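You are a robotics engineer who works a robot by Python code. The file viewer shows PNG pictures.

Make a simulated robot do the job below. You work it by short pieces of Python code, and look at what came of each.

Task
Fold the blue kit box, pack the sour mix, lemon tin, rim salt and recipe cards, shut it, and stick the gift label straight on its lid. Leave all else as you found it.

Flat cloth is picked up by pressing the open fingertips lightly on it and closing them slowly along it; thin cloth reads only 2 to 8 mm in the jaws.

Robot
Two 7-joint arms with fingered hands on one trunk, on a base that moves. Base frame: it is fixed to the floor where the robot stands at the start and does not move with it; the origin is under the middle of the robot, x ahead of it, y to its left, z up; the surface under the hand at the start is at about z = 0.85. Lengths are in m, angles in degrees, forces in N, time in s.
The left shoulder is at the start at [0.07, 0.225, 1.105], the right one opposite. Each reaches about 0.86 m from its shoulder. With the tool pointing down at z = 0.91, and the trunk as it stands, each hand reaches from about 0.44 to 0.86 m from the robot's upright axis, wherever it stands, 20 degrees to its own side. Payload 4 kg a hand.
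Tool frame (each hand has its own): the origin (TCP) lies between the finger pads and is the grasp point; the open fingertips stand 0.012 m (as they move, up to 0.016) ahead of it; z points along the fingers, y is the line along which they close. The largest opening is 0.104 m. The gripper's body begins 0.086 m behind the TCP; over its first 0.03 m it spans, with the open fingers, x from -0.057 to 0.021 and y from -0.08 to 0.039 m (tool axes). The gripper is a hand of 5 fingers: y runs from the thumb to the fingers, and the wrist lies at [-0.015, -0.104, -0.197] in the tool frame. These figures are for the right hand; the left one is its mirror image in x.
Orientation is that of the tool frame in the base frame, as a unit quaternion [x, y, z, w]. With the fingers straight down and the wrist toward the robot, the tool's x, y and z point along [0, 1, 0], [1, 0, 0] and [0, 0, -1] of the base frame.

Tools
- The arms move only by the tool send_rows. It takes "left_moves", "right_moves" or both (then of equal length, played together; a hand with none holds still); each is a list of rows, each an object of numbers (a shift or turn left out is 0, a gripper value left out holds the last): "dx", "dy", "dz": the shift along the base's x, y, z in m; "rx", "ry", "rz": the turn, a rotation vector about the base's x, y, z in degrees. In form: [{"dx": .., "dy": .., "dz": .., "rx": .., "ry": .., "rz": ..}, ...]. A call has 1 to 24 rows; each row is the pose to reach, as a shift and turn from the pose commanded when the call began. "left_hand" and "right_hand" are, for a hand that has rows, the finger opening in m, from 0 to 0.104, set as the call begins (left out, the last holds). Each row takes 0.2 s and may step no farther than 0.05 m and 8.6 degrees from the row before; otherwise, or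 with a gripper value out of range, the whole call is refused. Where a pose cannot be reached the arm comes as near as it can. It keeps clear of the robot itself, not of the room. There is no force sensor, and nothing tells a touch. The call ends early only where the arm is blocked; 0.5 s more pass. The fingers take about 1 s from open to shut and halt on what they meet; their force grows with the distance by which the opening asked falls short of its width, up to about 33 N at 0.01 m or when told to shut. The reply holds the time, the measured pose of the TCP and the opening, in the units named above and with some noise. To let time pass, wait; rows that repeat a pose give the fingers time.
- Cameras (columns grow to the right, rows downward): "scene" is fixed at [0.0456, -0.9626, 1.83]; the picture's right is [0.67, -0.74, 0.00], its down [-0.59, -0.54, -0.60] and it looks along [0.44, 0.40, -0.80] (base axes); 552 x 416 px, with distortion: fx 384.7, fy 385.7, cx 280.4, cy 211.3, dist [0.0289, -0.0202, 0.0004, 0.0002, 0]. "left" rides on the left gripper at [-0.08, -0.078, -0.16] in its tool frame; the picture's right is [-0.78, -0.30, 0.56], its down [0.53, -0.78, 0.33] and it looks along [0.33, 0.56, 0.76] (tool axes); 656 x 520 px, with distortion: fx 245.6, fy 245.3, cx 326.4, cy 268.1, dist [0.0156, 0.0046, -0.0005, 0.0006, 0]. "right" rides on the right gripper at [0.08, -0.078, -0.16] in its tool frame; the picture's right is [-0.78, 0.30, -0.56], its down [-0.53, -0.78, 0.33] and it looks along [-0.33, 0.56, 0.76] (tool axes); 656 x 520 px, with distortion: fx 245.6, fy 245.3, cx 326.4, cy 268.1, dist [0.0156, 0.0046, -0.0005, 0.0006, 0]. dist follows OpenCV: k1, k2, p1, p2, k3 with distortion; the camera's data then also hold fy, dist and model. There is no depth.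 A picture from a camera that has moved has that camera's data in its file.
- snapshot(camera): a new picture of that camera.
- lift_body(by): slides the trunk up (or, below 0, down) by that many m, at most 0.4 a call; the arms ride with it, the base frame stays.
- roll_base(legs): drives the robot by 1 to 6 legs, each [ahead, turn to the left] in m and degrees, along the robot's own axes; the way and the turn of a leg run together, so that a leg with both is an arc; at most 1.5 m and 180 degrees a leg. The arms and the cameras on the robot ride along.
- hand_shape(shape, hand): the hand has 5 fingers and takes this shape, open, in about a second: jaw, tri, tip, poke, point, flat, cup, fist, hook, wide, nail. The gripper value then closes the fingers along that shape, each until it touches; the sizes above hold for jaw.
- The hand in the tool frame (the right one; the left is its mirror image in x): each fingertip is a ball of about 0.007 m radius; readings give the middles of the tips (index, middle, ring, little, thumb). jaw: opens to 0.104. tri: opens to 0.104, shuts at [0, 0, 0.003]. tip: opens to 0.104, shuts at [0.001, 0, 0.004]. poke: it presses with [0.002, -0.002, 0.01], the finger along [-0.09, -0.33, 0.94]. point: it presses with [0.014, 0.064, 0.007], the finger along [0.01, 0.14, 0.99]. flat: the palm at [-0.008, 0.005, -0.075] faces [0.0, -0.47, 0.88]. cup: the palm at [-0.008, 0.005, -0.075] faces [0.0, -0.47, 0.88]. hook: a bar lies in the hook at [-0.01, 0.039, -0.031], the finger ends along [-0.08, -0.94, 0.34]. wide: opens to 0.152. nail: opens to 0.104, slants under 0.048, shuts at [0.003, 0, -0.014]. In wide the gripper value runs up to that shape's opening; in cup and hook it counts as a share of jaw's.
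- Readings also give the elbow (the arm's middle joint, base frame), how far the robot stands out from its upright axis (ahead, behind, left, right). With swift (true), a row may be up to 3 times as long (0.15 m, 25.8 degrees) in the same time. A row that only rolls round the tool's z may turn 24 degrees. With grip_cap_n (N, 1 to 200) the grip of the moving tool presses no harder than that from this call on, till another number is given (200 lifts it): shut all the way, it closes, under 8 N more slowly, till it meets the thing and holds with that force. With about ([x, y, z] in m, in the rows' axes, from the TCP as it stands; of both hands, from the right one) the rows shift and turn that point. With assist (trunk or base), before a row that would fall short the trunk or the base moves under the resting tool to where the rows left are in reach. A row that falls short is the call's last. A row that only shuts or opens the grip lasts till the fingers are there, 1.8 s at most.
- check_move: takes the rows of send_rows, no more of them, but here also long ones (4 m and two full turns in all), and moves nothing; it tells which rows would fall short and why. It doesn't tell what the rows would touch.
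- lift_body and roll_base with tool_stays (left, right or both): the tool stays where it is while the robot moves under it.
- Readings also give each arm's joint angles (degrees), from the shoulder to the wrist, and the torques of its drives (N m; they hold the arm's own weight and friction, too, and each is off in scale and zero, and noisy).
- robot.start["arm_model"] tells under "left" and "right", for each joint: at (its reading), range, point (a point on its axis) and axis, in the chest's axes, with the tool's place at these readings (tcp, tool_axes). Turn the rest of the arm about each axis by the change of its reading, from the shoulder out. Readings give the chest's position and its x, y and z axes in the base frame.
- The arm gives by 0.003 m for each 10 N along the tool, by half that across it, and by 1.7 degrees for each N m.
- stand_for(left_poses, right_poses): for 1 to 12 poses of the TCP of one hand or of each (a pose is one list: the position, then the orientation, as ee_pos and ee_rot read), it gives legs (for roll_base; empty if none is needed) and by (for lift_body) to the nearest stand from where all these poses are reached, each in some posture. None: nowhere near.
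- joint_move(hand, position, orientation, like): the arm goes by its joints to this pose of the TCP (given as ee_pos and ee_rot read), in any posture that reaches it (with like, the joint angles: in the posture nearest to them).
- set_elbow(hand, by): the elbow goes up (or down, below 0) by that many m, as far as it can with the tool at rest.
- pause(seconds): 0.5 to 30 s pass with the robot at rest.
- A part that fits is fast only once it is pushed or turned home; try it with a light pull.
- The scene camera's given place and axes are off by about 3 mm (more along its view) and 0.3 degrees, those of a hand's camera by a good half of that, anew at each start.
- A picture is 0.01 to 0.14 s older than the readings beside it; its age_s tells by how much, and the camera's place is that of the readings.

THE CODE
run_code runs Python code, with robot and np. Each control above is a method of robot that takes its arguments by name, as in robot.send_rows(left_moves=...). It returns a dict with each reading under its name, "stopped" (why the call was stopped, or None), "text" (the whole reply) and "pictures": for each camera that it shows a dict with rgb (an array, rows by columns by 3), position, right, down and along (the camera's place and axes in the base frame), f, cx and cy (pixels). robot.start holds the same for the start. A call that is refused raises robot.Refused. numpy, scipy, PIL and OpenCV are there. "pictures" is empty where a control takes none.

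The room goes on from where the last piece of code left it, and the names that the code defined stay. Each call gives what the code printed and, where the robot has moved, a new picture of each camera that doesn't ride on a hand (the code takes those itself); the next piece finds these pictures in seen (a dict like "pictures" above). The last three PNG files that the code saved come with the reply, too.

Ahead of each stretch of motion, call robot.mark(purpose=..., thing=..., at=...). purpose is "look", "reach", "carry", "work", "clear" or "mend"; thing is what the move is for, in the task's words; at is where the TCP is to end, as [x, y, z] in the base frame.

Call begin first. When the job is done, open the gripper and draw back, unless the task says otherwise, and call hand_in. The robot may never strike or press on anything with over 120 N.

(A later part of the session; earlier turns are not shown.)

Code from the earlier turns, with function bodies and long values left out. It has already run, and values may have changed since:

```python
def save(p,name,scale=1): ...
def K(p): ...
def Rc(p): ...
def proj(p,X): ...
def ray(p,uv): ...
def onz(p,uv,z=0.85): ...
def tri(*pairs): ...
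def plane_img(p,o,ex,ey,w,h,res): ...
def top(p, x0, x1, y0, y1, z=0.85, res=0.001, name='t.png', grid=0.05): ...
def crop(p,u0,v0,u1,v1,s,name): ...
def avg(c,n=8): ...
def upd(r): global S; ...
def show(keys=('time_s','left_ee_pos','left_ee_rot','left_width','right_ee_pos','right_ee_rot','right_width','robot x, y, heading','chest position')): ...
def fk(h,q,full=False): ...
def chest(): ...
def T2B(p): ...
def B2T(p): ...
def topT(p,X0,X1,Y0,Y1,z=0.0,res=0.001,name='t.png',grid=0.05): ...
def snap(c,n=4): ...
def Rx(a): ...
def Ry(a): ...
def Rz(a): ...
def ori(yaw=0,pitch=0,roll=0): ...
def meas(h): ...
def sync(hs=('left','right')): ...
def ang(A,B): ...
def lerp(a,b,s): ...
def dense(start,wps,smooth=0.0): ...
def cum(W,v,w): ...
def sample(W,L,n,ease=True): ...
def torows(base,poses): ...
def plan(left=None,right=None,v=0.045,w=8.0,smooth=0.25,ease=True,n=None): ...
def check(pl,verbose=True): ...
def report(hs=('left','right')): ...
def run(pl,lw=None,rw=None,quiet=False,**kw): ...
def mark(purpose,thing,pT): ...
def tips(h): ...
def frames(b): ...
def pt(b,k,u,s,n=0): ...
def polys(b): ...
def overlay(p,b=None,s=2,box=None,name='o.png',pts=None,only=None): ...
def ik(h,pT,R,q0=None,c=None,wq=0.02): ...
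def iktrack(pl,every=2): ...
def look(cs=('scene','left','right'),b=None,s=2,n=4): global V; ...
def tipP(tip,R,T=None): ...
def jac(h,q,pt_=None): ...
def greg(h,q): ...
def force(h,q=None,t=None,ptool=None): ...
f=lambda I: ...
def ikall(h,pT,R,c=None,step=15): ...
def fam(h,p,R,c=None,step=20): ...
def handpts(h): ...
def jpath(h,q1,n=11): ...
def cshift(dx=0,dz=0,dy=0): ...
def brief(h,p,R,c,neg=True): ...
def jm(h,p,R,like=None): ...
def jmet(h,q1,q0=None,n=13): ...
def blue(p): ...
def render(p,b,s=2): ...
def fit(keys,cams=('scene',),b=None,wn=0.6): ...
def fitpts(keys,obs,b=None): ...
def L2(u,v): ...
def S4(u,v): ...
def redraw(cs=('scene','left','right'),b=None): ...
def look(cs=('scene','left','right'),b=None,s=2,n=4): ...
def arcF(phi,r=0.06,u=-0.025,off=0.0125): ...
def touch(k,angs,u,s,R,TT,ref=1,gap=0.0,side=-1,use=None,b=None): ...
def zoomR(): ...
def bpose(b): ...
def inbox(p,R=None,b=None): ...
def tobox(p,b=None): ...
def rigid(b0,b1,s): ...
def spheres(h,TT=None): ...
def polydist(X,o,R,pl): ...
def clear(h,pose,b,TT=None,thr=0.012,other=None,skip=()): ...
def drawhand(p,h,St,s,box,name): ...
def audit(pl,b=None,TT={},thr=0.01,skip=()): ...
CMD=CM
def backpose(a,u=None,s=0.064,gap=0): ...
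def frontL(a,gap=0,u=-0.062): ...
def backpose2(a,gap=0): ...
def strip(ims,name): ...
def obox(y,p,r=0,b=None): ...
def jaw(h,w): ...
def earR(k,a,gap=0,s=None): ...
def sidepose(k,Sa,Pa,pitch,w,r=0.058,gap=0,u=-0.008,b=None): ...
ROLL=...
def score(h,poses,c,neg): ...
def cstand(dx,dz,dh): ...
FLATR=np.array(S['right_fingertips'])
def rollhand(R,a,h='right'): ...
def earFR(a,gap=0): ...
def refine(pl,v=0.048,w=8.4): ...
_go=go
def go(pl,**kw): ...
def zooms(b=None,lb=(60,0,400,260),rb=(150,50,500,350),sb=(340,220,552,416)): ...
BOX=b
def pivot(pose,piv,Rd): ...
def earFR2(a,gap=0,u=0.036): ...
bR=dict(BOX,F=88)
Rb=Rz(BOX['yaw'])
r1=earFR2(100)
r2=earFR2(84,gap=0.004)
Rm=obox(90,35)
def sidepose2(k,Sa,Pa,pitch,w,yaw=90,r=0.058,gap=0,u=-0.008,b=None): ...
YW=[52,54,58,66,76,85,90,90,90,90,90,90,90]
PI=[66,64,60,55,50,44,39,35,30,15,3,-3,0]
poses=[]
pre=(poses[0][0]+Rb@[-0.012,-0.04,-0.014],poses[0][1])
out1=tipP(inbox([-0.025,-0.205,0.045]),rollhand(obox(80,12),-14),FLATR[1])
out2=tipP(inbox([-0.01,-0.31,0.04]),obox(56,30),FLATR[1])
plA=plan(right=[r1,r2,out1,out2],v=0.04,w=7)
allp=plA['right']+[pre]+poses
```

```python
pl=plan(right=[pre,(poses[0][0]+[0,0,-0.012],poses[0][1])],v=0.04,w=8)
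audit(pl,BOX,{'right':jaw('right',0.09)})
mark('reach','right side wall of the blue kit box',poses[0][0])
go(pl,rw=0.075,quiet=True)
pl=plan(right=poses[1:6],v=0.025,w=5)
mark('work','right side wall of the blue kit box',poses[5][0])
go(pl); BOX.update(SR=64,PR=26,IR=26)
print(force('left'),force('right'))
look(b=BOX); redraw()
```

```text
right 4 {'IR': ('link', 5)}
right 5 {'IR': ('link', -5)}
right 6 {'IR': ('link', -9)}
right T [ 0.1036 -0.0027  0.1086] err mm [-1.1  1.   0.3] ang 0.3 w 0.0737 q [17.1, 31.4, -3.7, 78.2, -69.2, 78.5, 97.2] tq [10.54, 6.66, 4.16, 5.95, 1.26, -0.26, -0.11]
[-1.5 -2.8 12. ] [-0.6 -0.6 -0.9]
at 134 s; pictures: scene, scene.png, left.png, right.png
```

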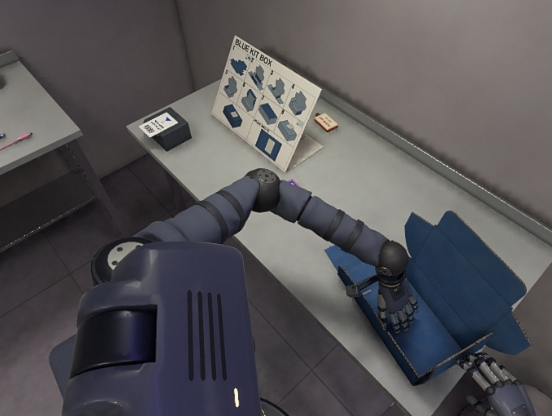

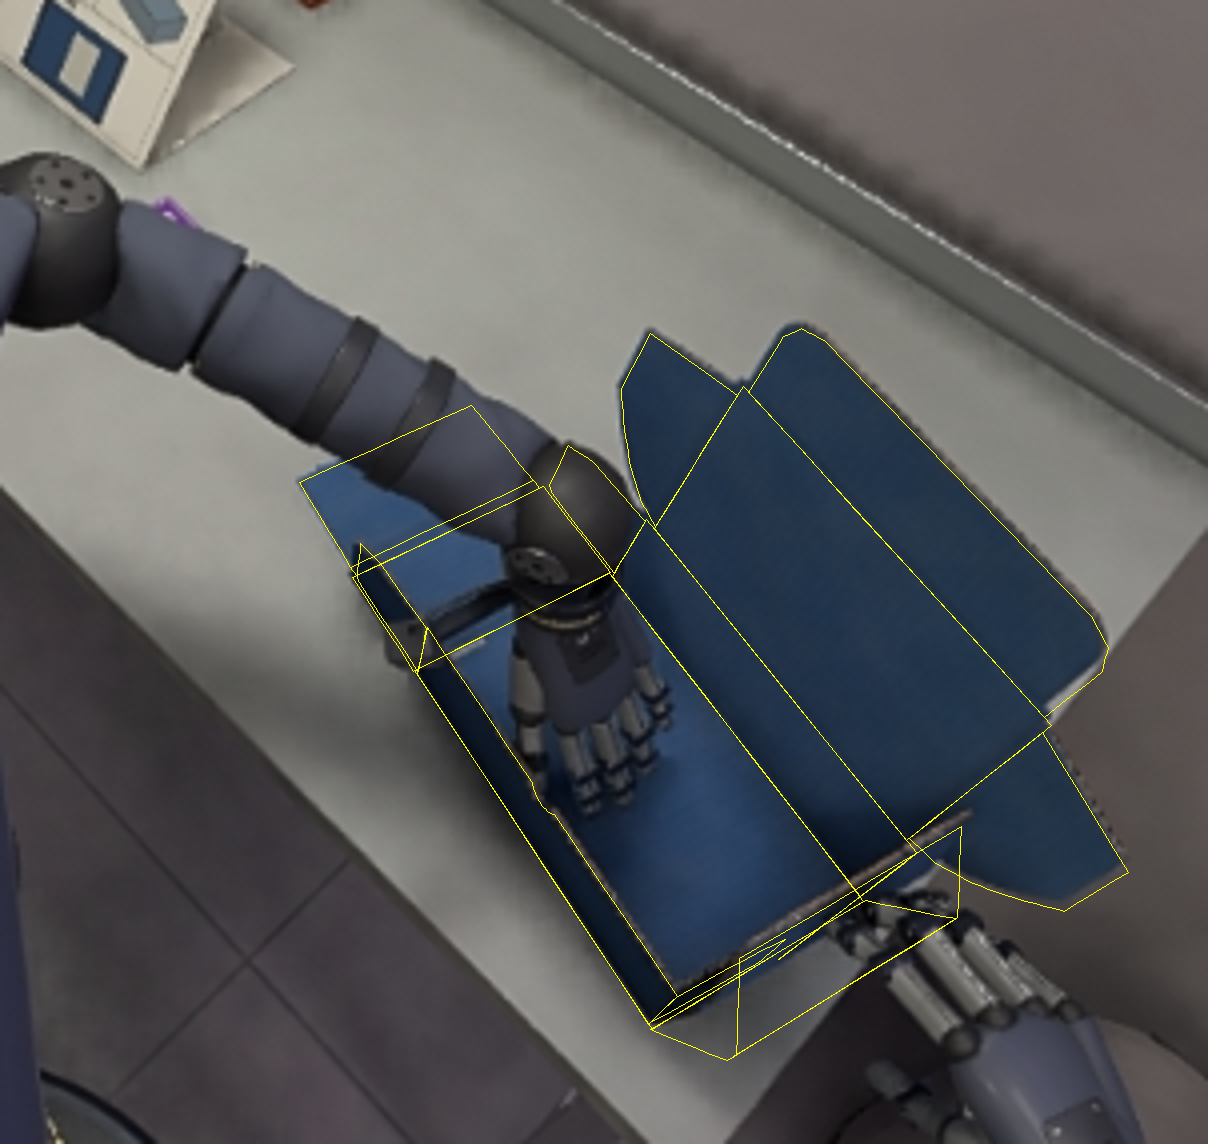

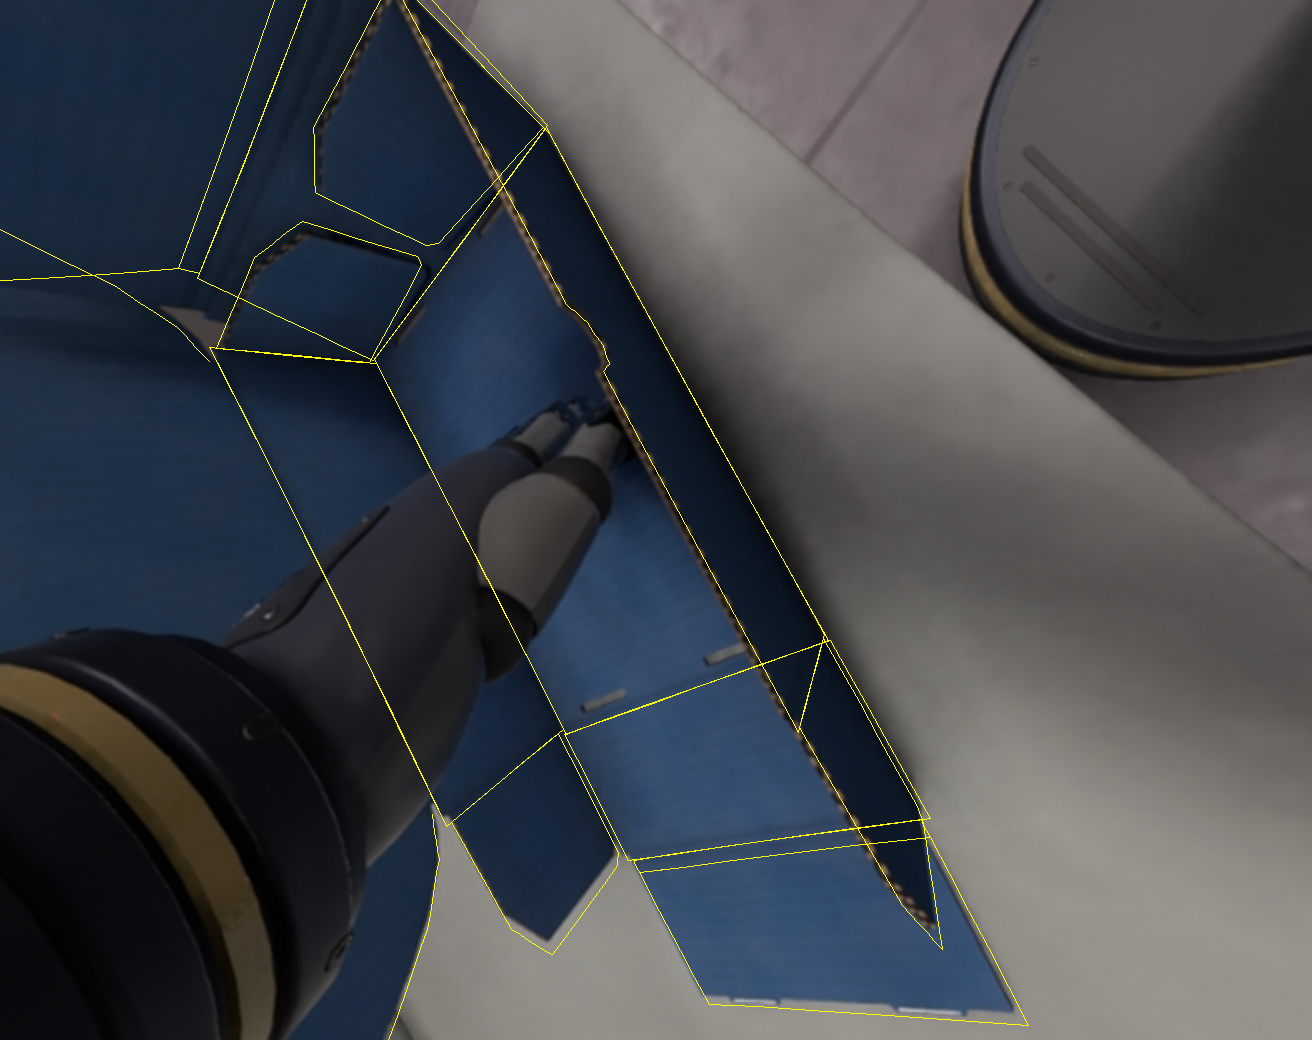

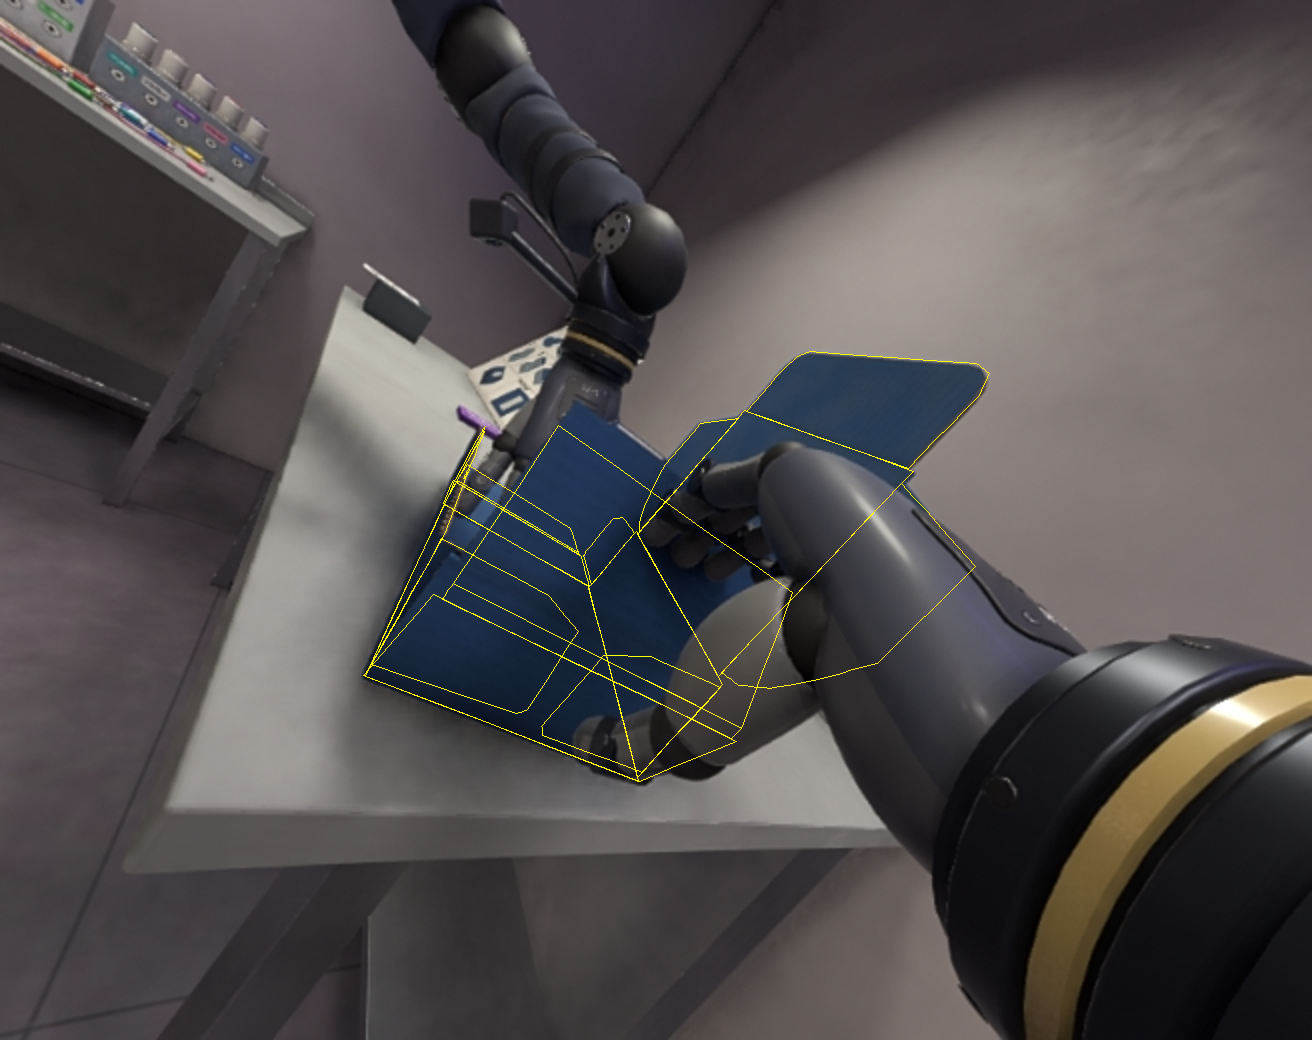

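```python
pl=plan(right=poses[6:9],v=0.02,w=5)
mark('work','right side wall of the blue kit box',poses[8][0])
go(pl); BOX.update(SR=90,PR=45,IR=45)
print(force('left'),force('right'))
look(b=BOX); redraw()
```

```text
right T [0.126  0.0673 0.0757] err mm [-1.1  0.5  0. ] ang 0.3 w 0.075 q [25.8, 28.3, -18.4, 78.5, -83.0, 74.0, 104.8] tq [11.34, 4.57, 3.87, 5.26, 0.78, -0.25, -0.12]
[-1.3 -3.4 11.8] [-0.3 -0.4  1.2]
at 135 s; pictures: scene, scene.png, left.png, right.png
```

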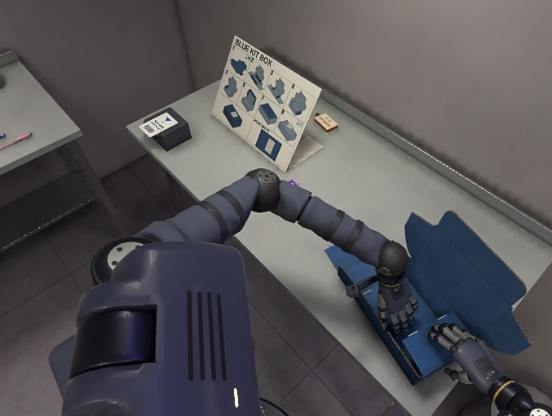

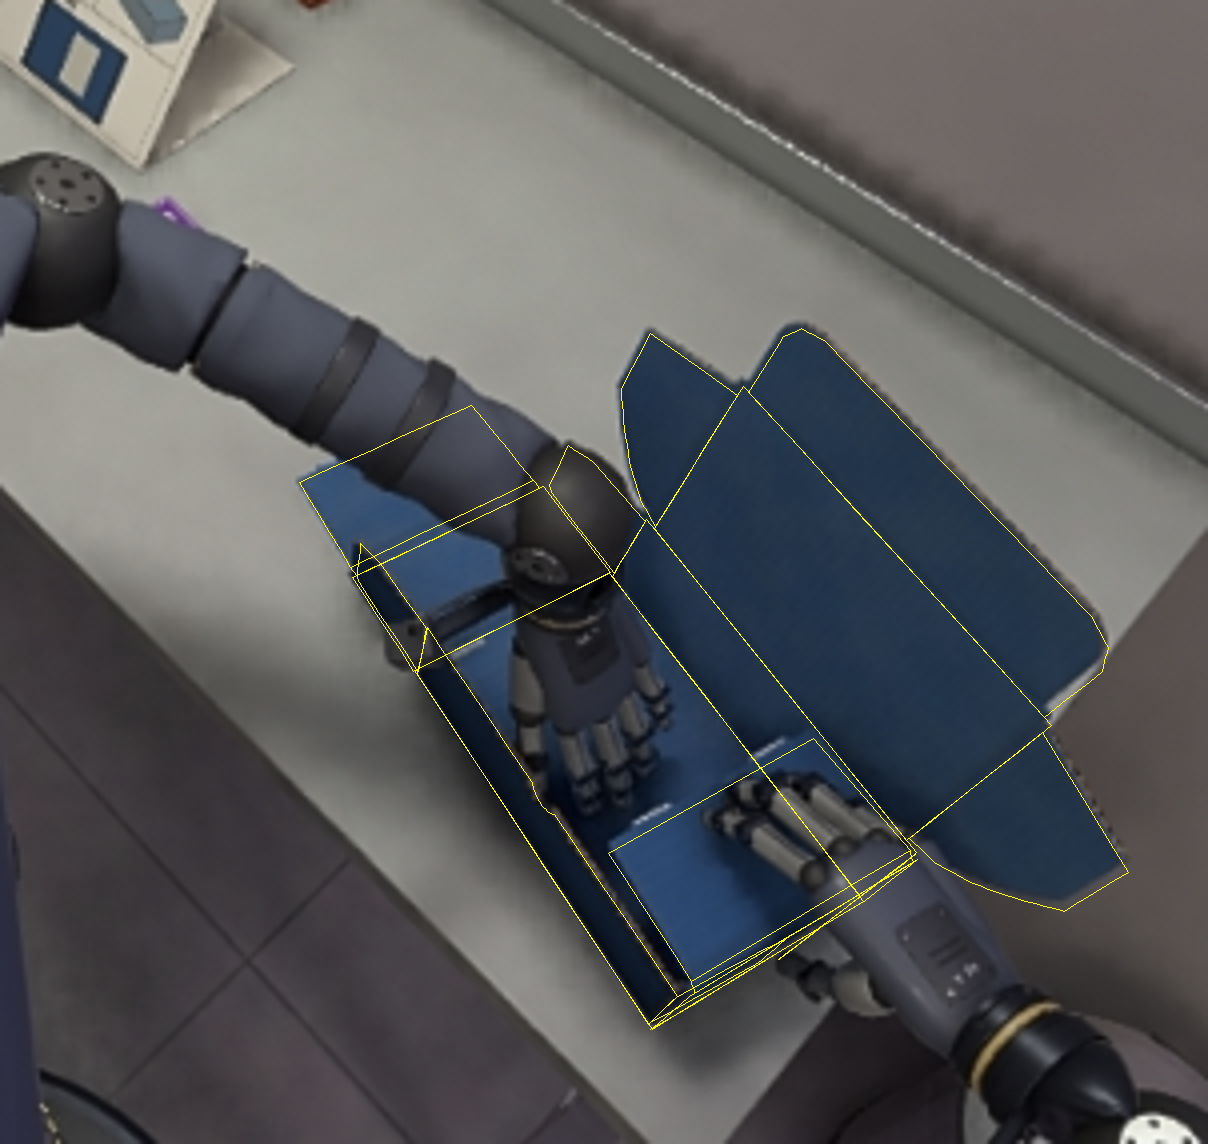

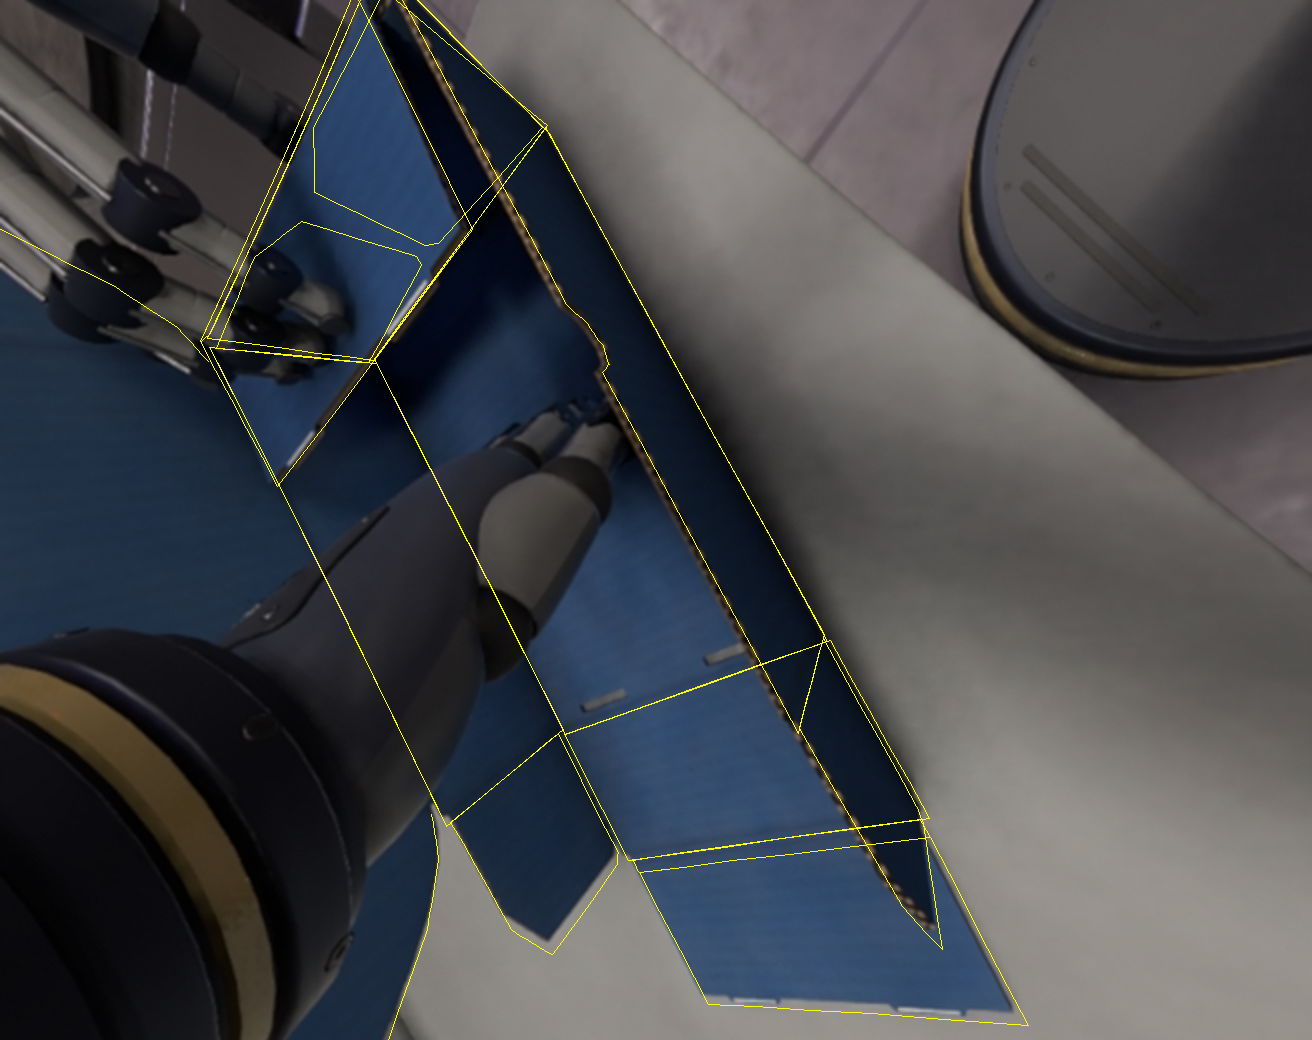

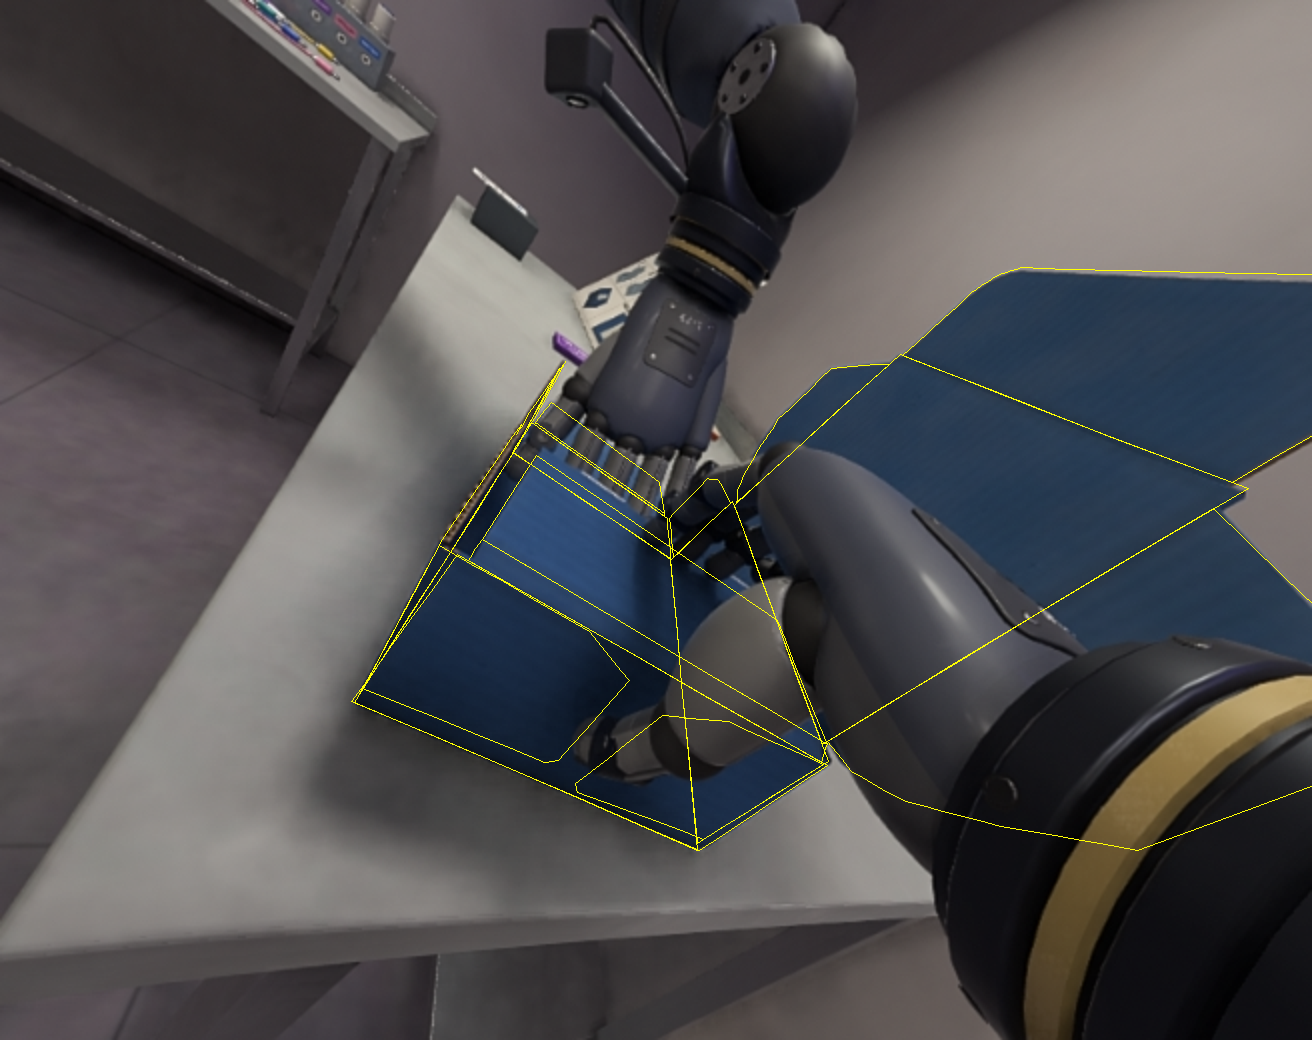

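```python
w=0.066
dn=[sidepose2('R',90,Pa,pi,w,90,r=r,b=bR) for Pa,pi,r in [(52,21,0.058),(59,13,0.058),(66,6,0.059),(72,2,0.060)]]
for ps,Pa in zip(dn,(52,59,66,72)):
    print(Pa,np.round(tobox(ps[0]),3),clear('right',ps,dict(bR,SR=90,PR=Pa,IR=Pa),jaw('right',w),0.012,(CMD['left'],None)))
fin=(inbox([-0.008,-0.1215,0.027]),obox(90,0))
for w2,Pa in [(0.05,77),(0.03,83),(0.011,90)]:
    print(w2,clear('right',fin,dict(bR,SR=90,PR=Pa,IR=Pa),jaw('right',w2),0.012))
print(check({'right':dn+[fin]},False)['text'][:200])
```

```text
52 [-0.008 -0.1    0.069] {'FR': ('thumb', 4), 'BR': ('thumb', 9), 'SR': ('thumb', 4), 'PR': ('link', 11), 'IR': ('mid', 0)}
59 [-0.008 -0.104  0.06 ] {'FR': ('thumb', 10), 'SR': ('thumb', 10), 'IR': ('mid', 0)}
66 [-0.008 -0.11   0.05 ] {'IR': ('mid', 0)}
72 [-0.008 -0.117  0.042] {'IR': ('mid', 0)}
0.05 {'IR': ('mid', -8)}
0.03 {'FR': ('link', 11), 'SR': ('link', 9), 'PR': ('link', 9), 'IR': ('mid', -4)}
0.011 {'FR': ('thumb', 2), 'BR': ('link', 7), 'SR': ('thumb', 1), 'PR': ('link', 5), 'IR': ('mid', 1)}
every row is in reach
right fingertips at the last pose, as now bent (base frame): [[0.498, -1.021, 0.873], [0.514, -1.026, 0.872], [0.529, -1.033, 0.876], [0.544, -1.037, 0.89], [0.471, -1.107, 0.874
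at 135 s; pictures: scene
```

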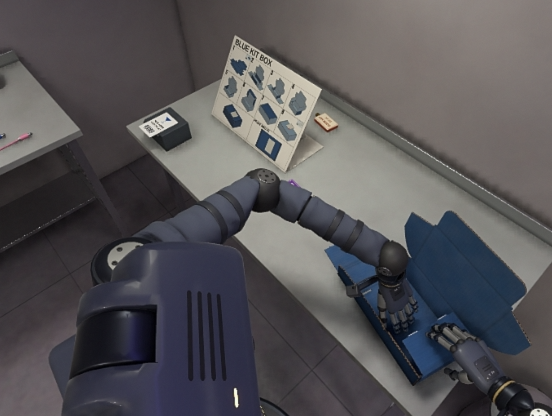

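```python
d5=(inbox([-0.008,-0.1205,0.036]),obox(90,0))
pl=plan(right=dn+[d5],v=0.018,w=6)
mark('work','right inner wall of the blue kit box',d5[0])
go(pl,rw=0.066); BOX.update(SR=90,PR=76,IR=76)
print(force('left'),force('right'))
look(b=BOX); redraw()
```

```text
right T [0.1223 0.05   0.0347] err mm [-0.2  0.1 -1.3] ang 0.2 w 0.0655 q [34.2, 30.3, -33.5, 83.0, -107.9, 77.0, 124.1] tq [12.82, 3.62, 4.46, 4.1, 0.17, -0.18, -0.06]
[-1.3 -3.7 11.5] [-0.5  0.6  2. ]
at 137 s; pictures: scene, scene.png, left.png, right.png
```

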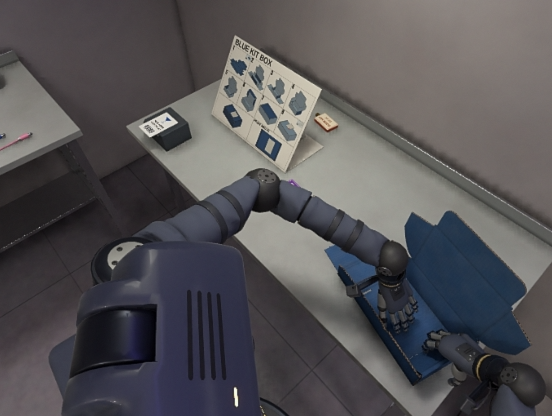

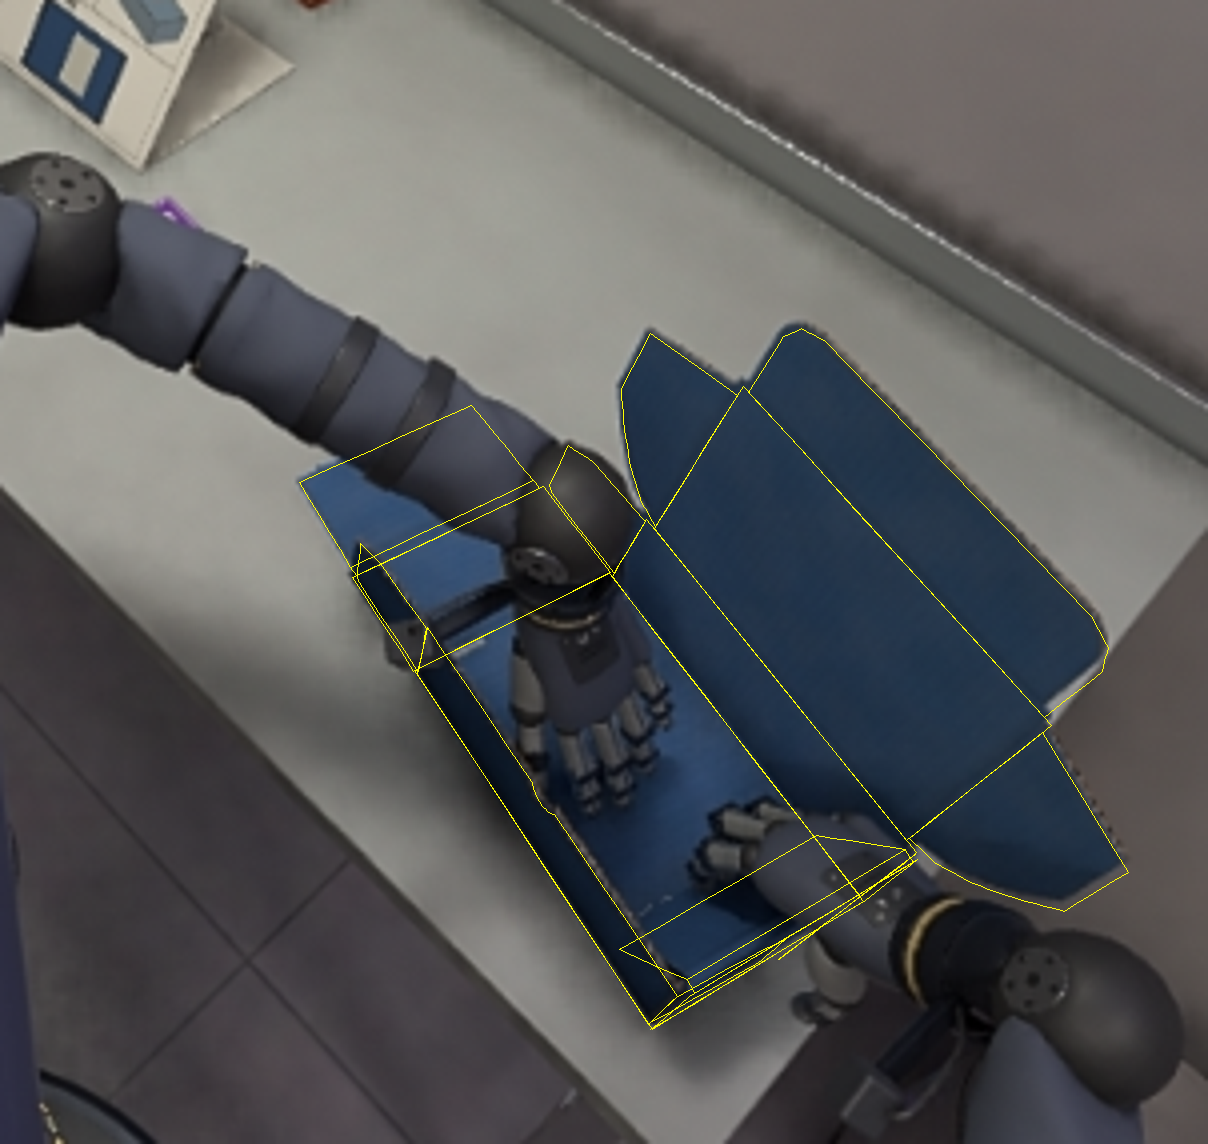

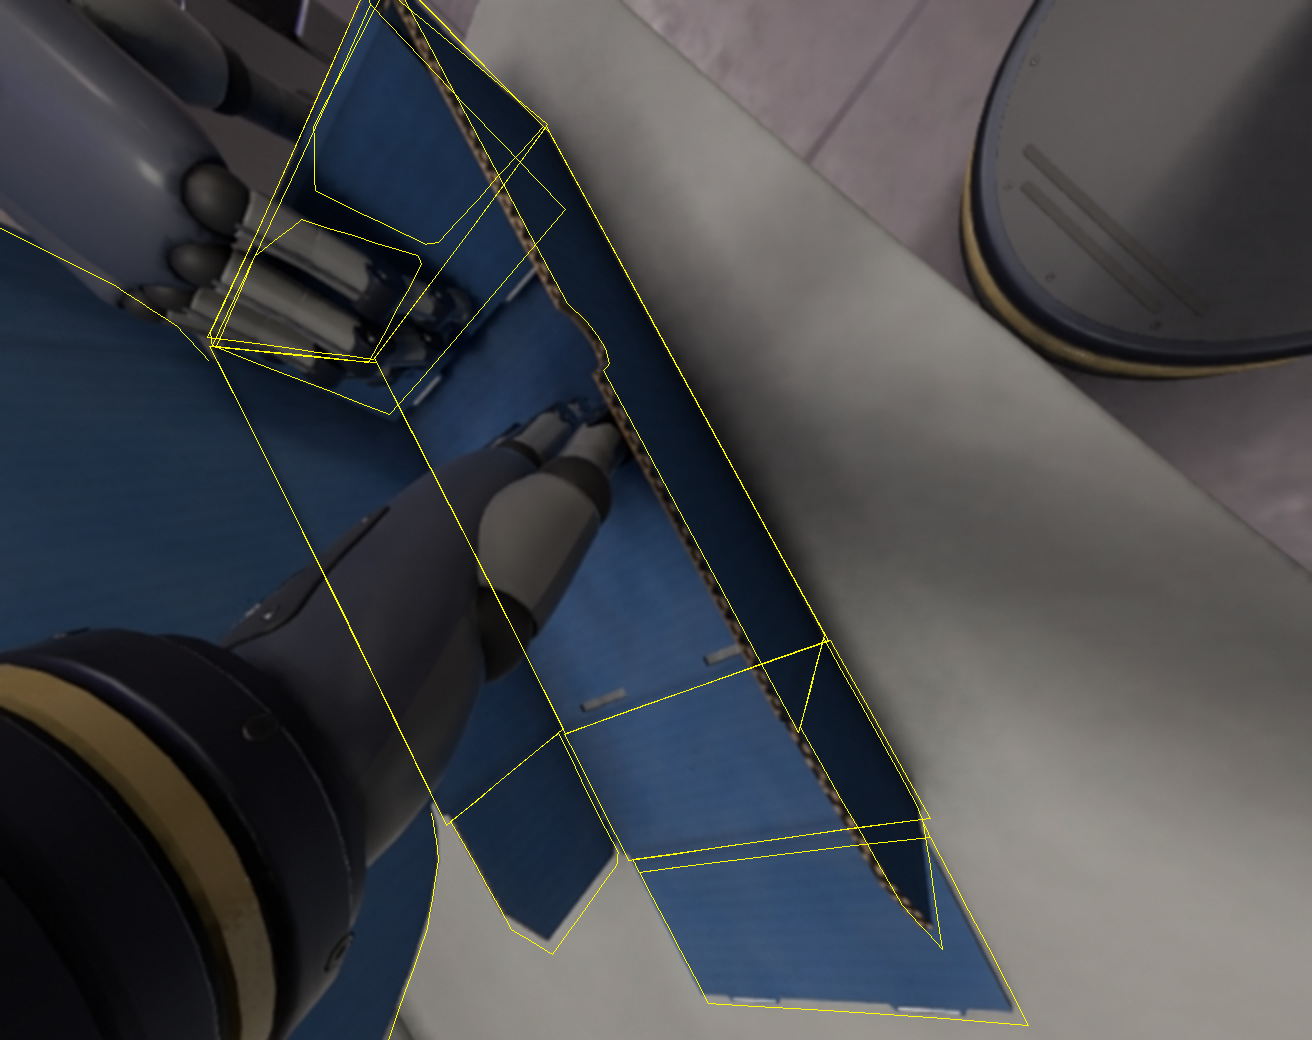

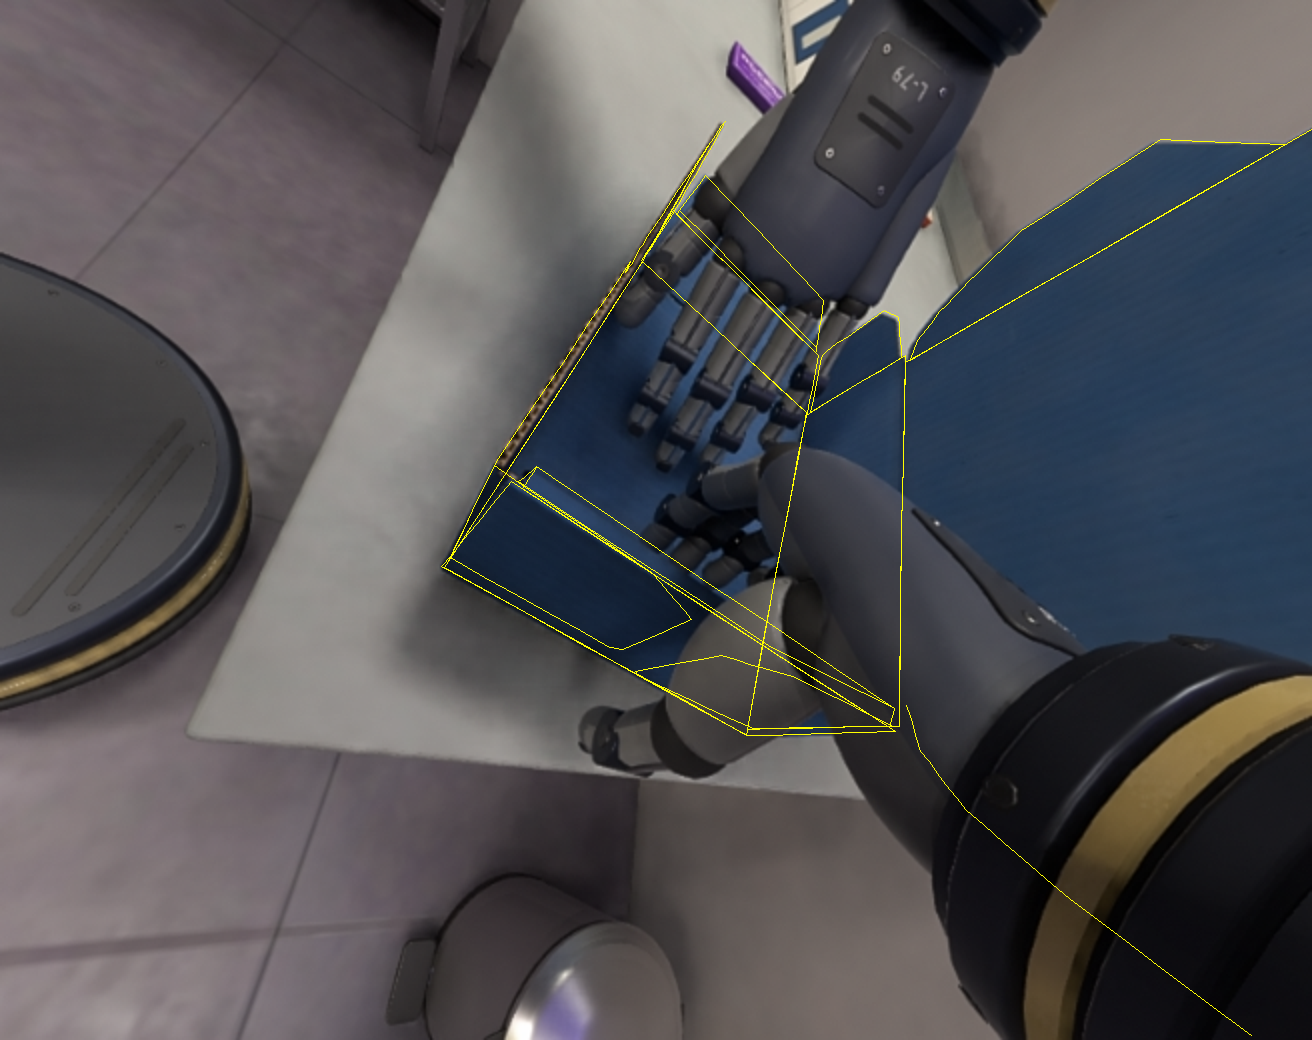

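```python
fin=(inbox([-0.008,-0.1215,0.026]),obox(90,0))
pl={'right':[lerp(CMD['right'],fin,t) for t in (0.3,0.6,0.85,1)]+[fin]}
mark('work','tabs of the right inner wall',fin[0])
_go(pl,rw=0.0,grip_cap_n=25); BOX.update(SR=90,PR=90,IR=90,FR=90,BR=90)
print(force('left'),force('right'),np.round([tobox(t) for t in tips('right')],4))
look(b=BOX)
```

```text
right T [0.1222 0.0507 0.0266] err mm [-0.   1.8  0.6] ang 0.2 w 0.0548 q [33.6, 30.1, -33.7, 82.1, -108.0, 76.1, 123.0] tq [12.76, 4.44, 4.89, 4.56, 0.29, -0.27, -0.04]
[-1.3 -3.9 11.1] [-0.3  1.1  0.7] [[-0.0154 -0.0803  0.0229]
 [ 0.0029 -0.0787  0.0241]
 [ 0.0198 -0.0808  0.0268]
 [ 0.0351 -0.0893  0.0386]
 [-0.0093 -0.1467  0.0238]]
at 141 s; pictures: scene, scene.png, left.png, right.png
```

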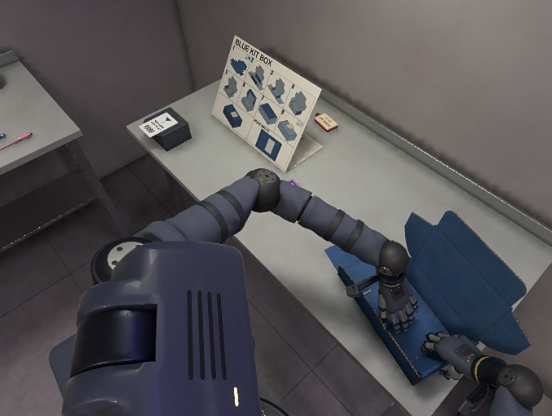

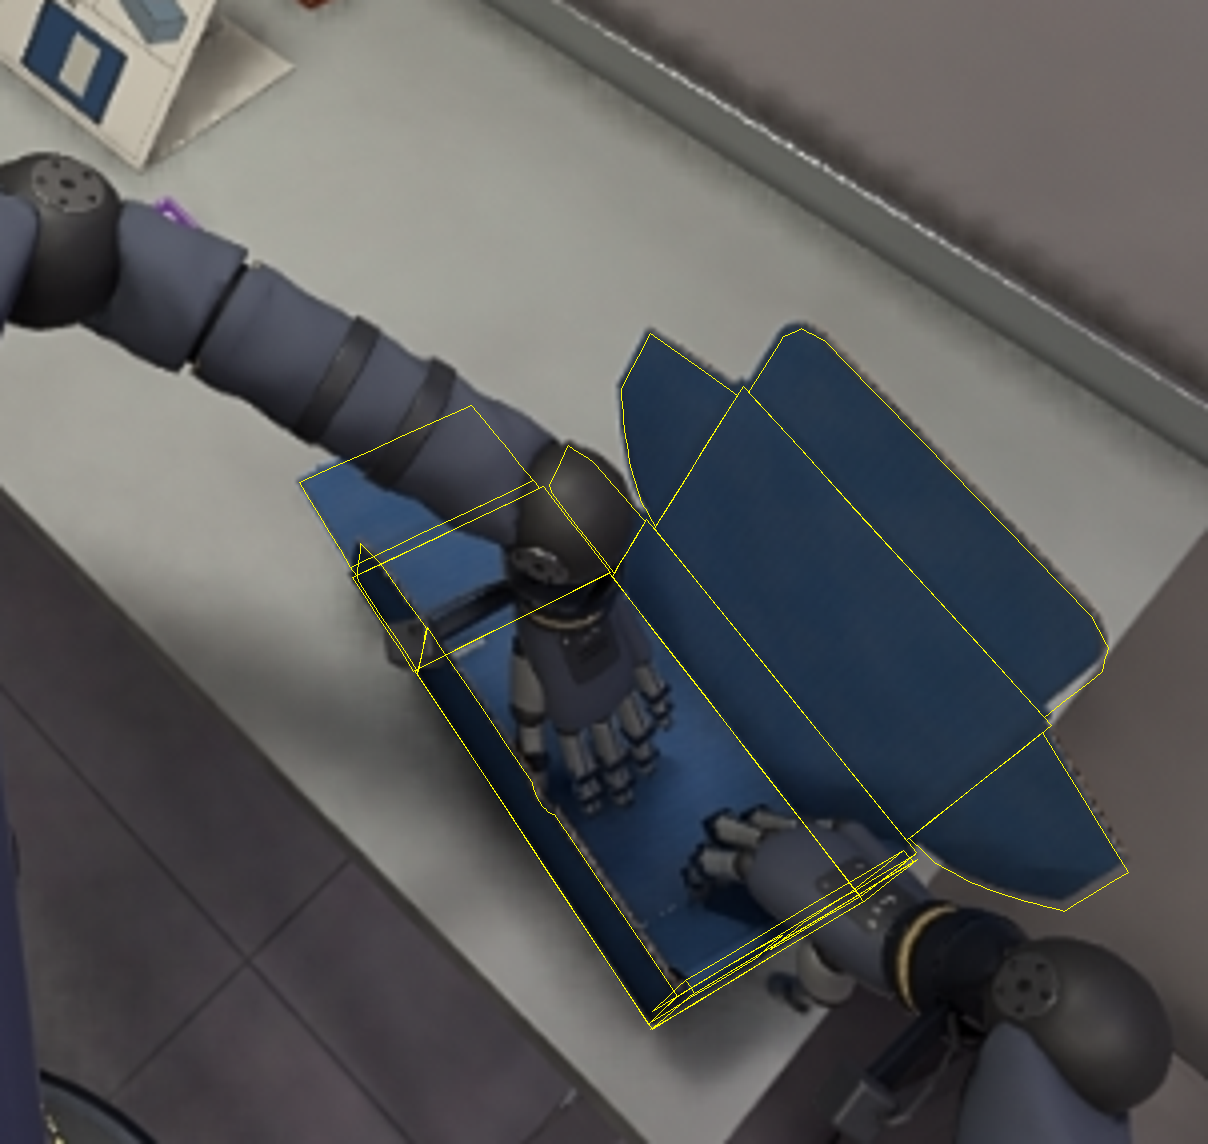

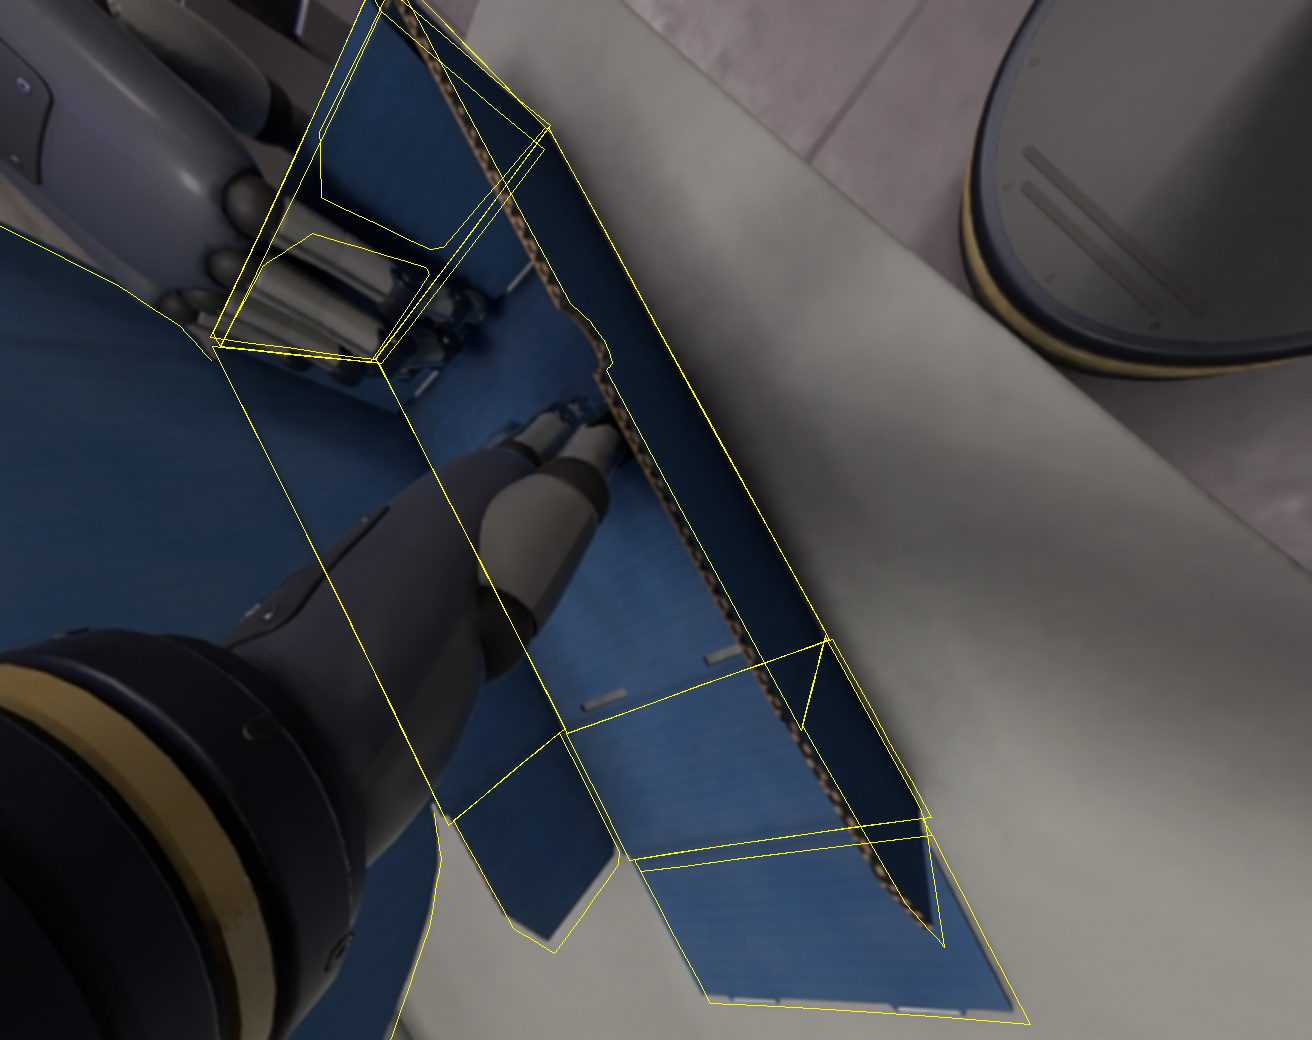

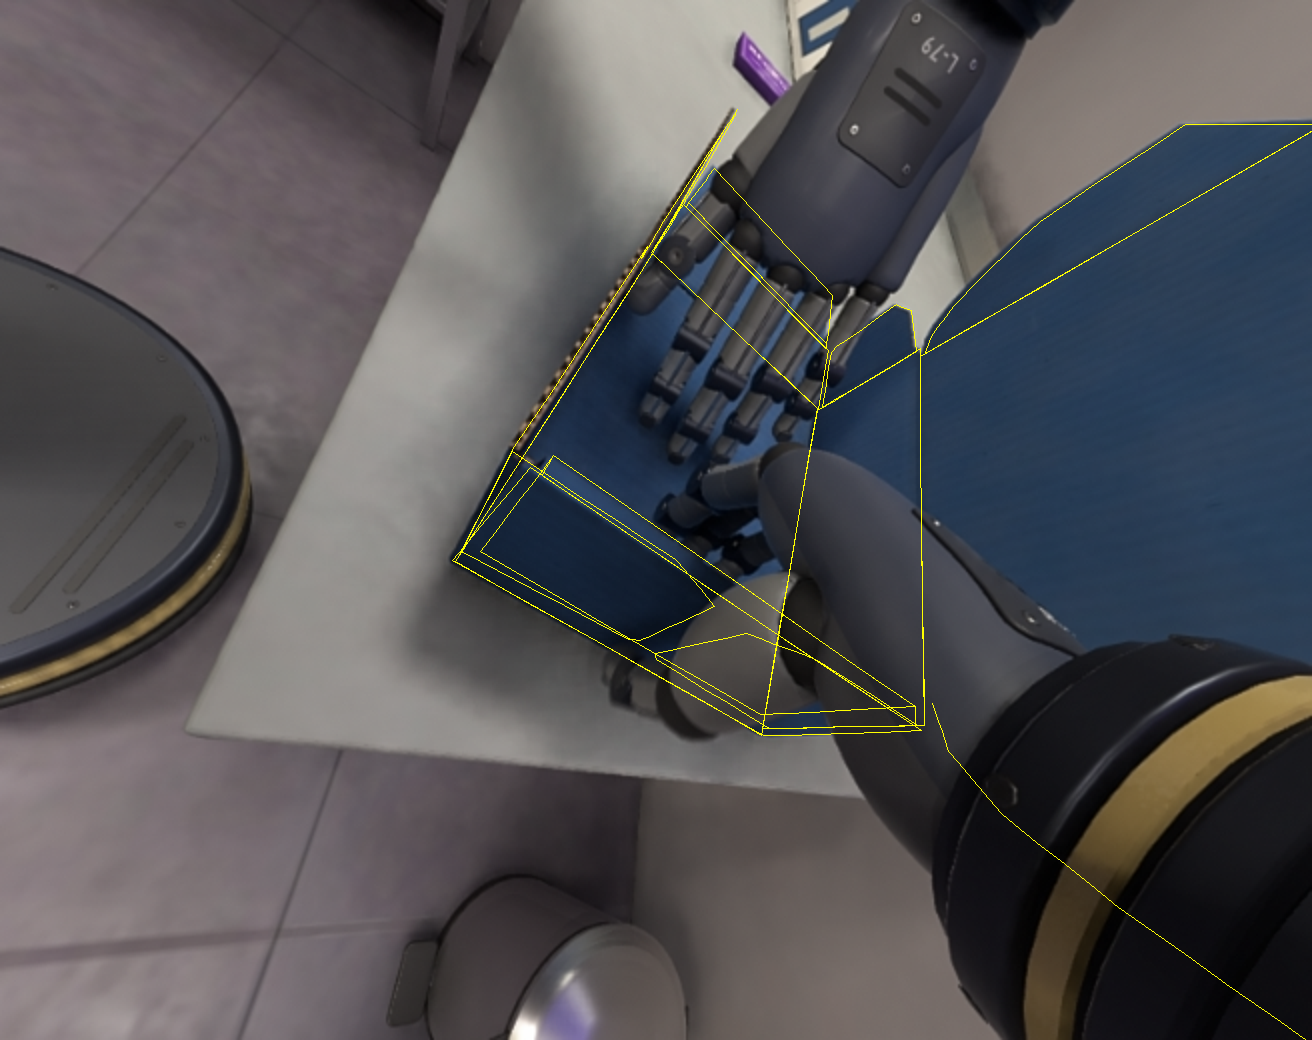

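```python
r=robot.snapshot(camera='right'); print(r['text'][:1500]); print([k for k in r])
crop(V['right'],(270,220,430,400),6,'a.png') if False else None
```

```text
taken
['stopped', 'text', 'taken', 'pictures']
at 141 s; pictures: none, as the robot has not moved
```

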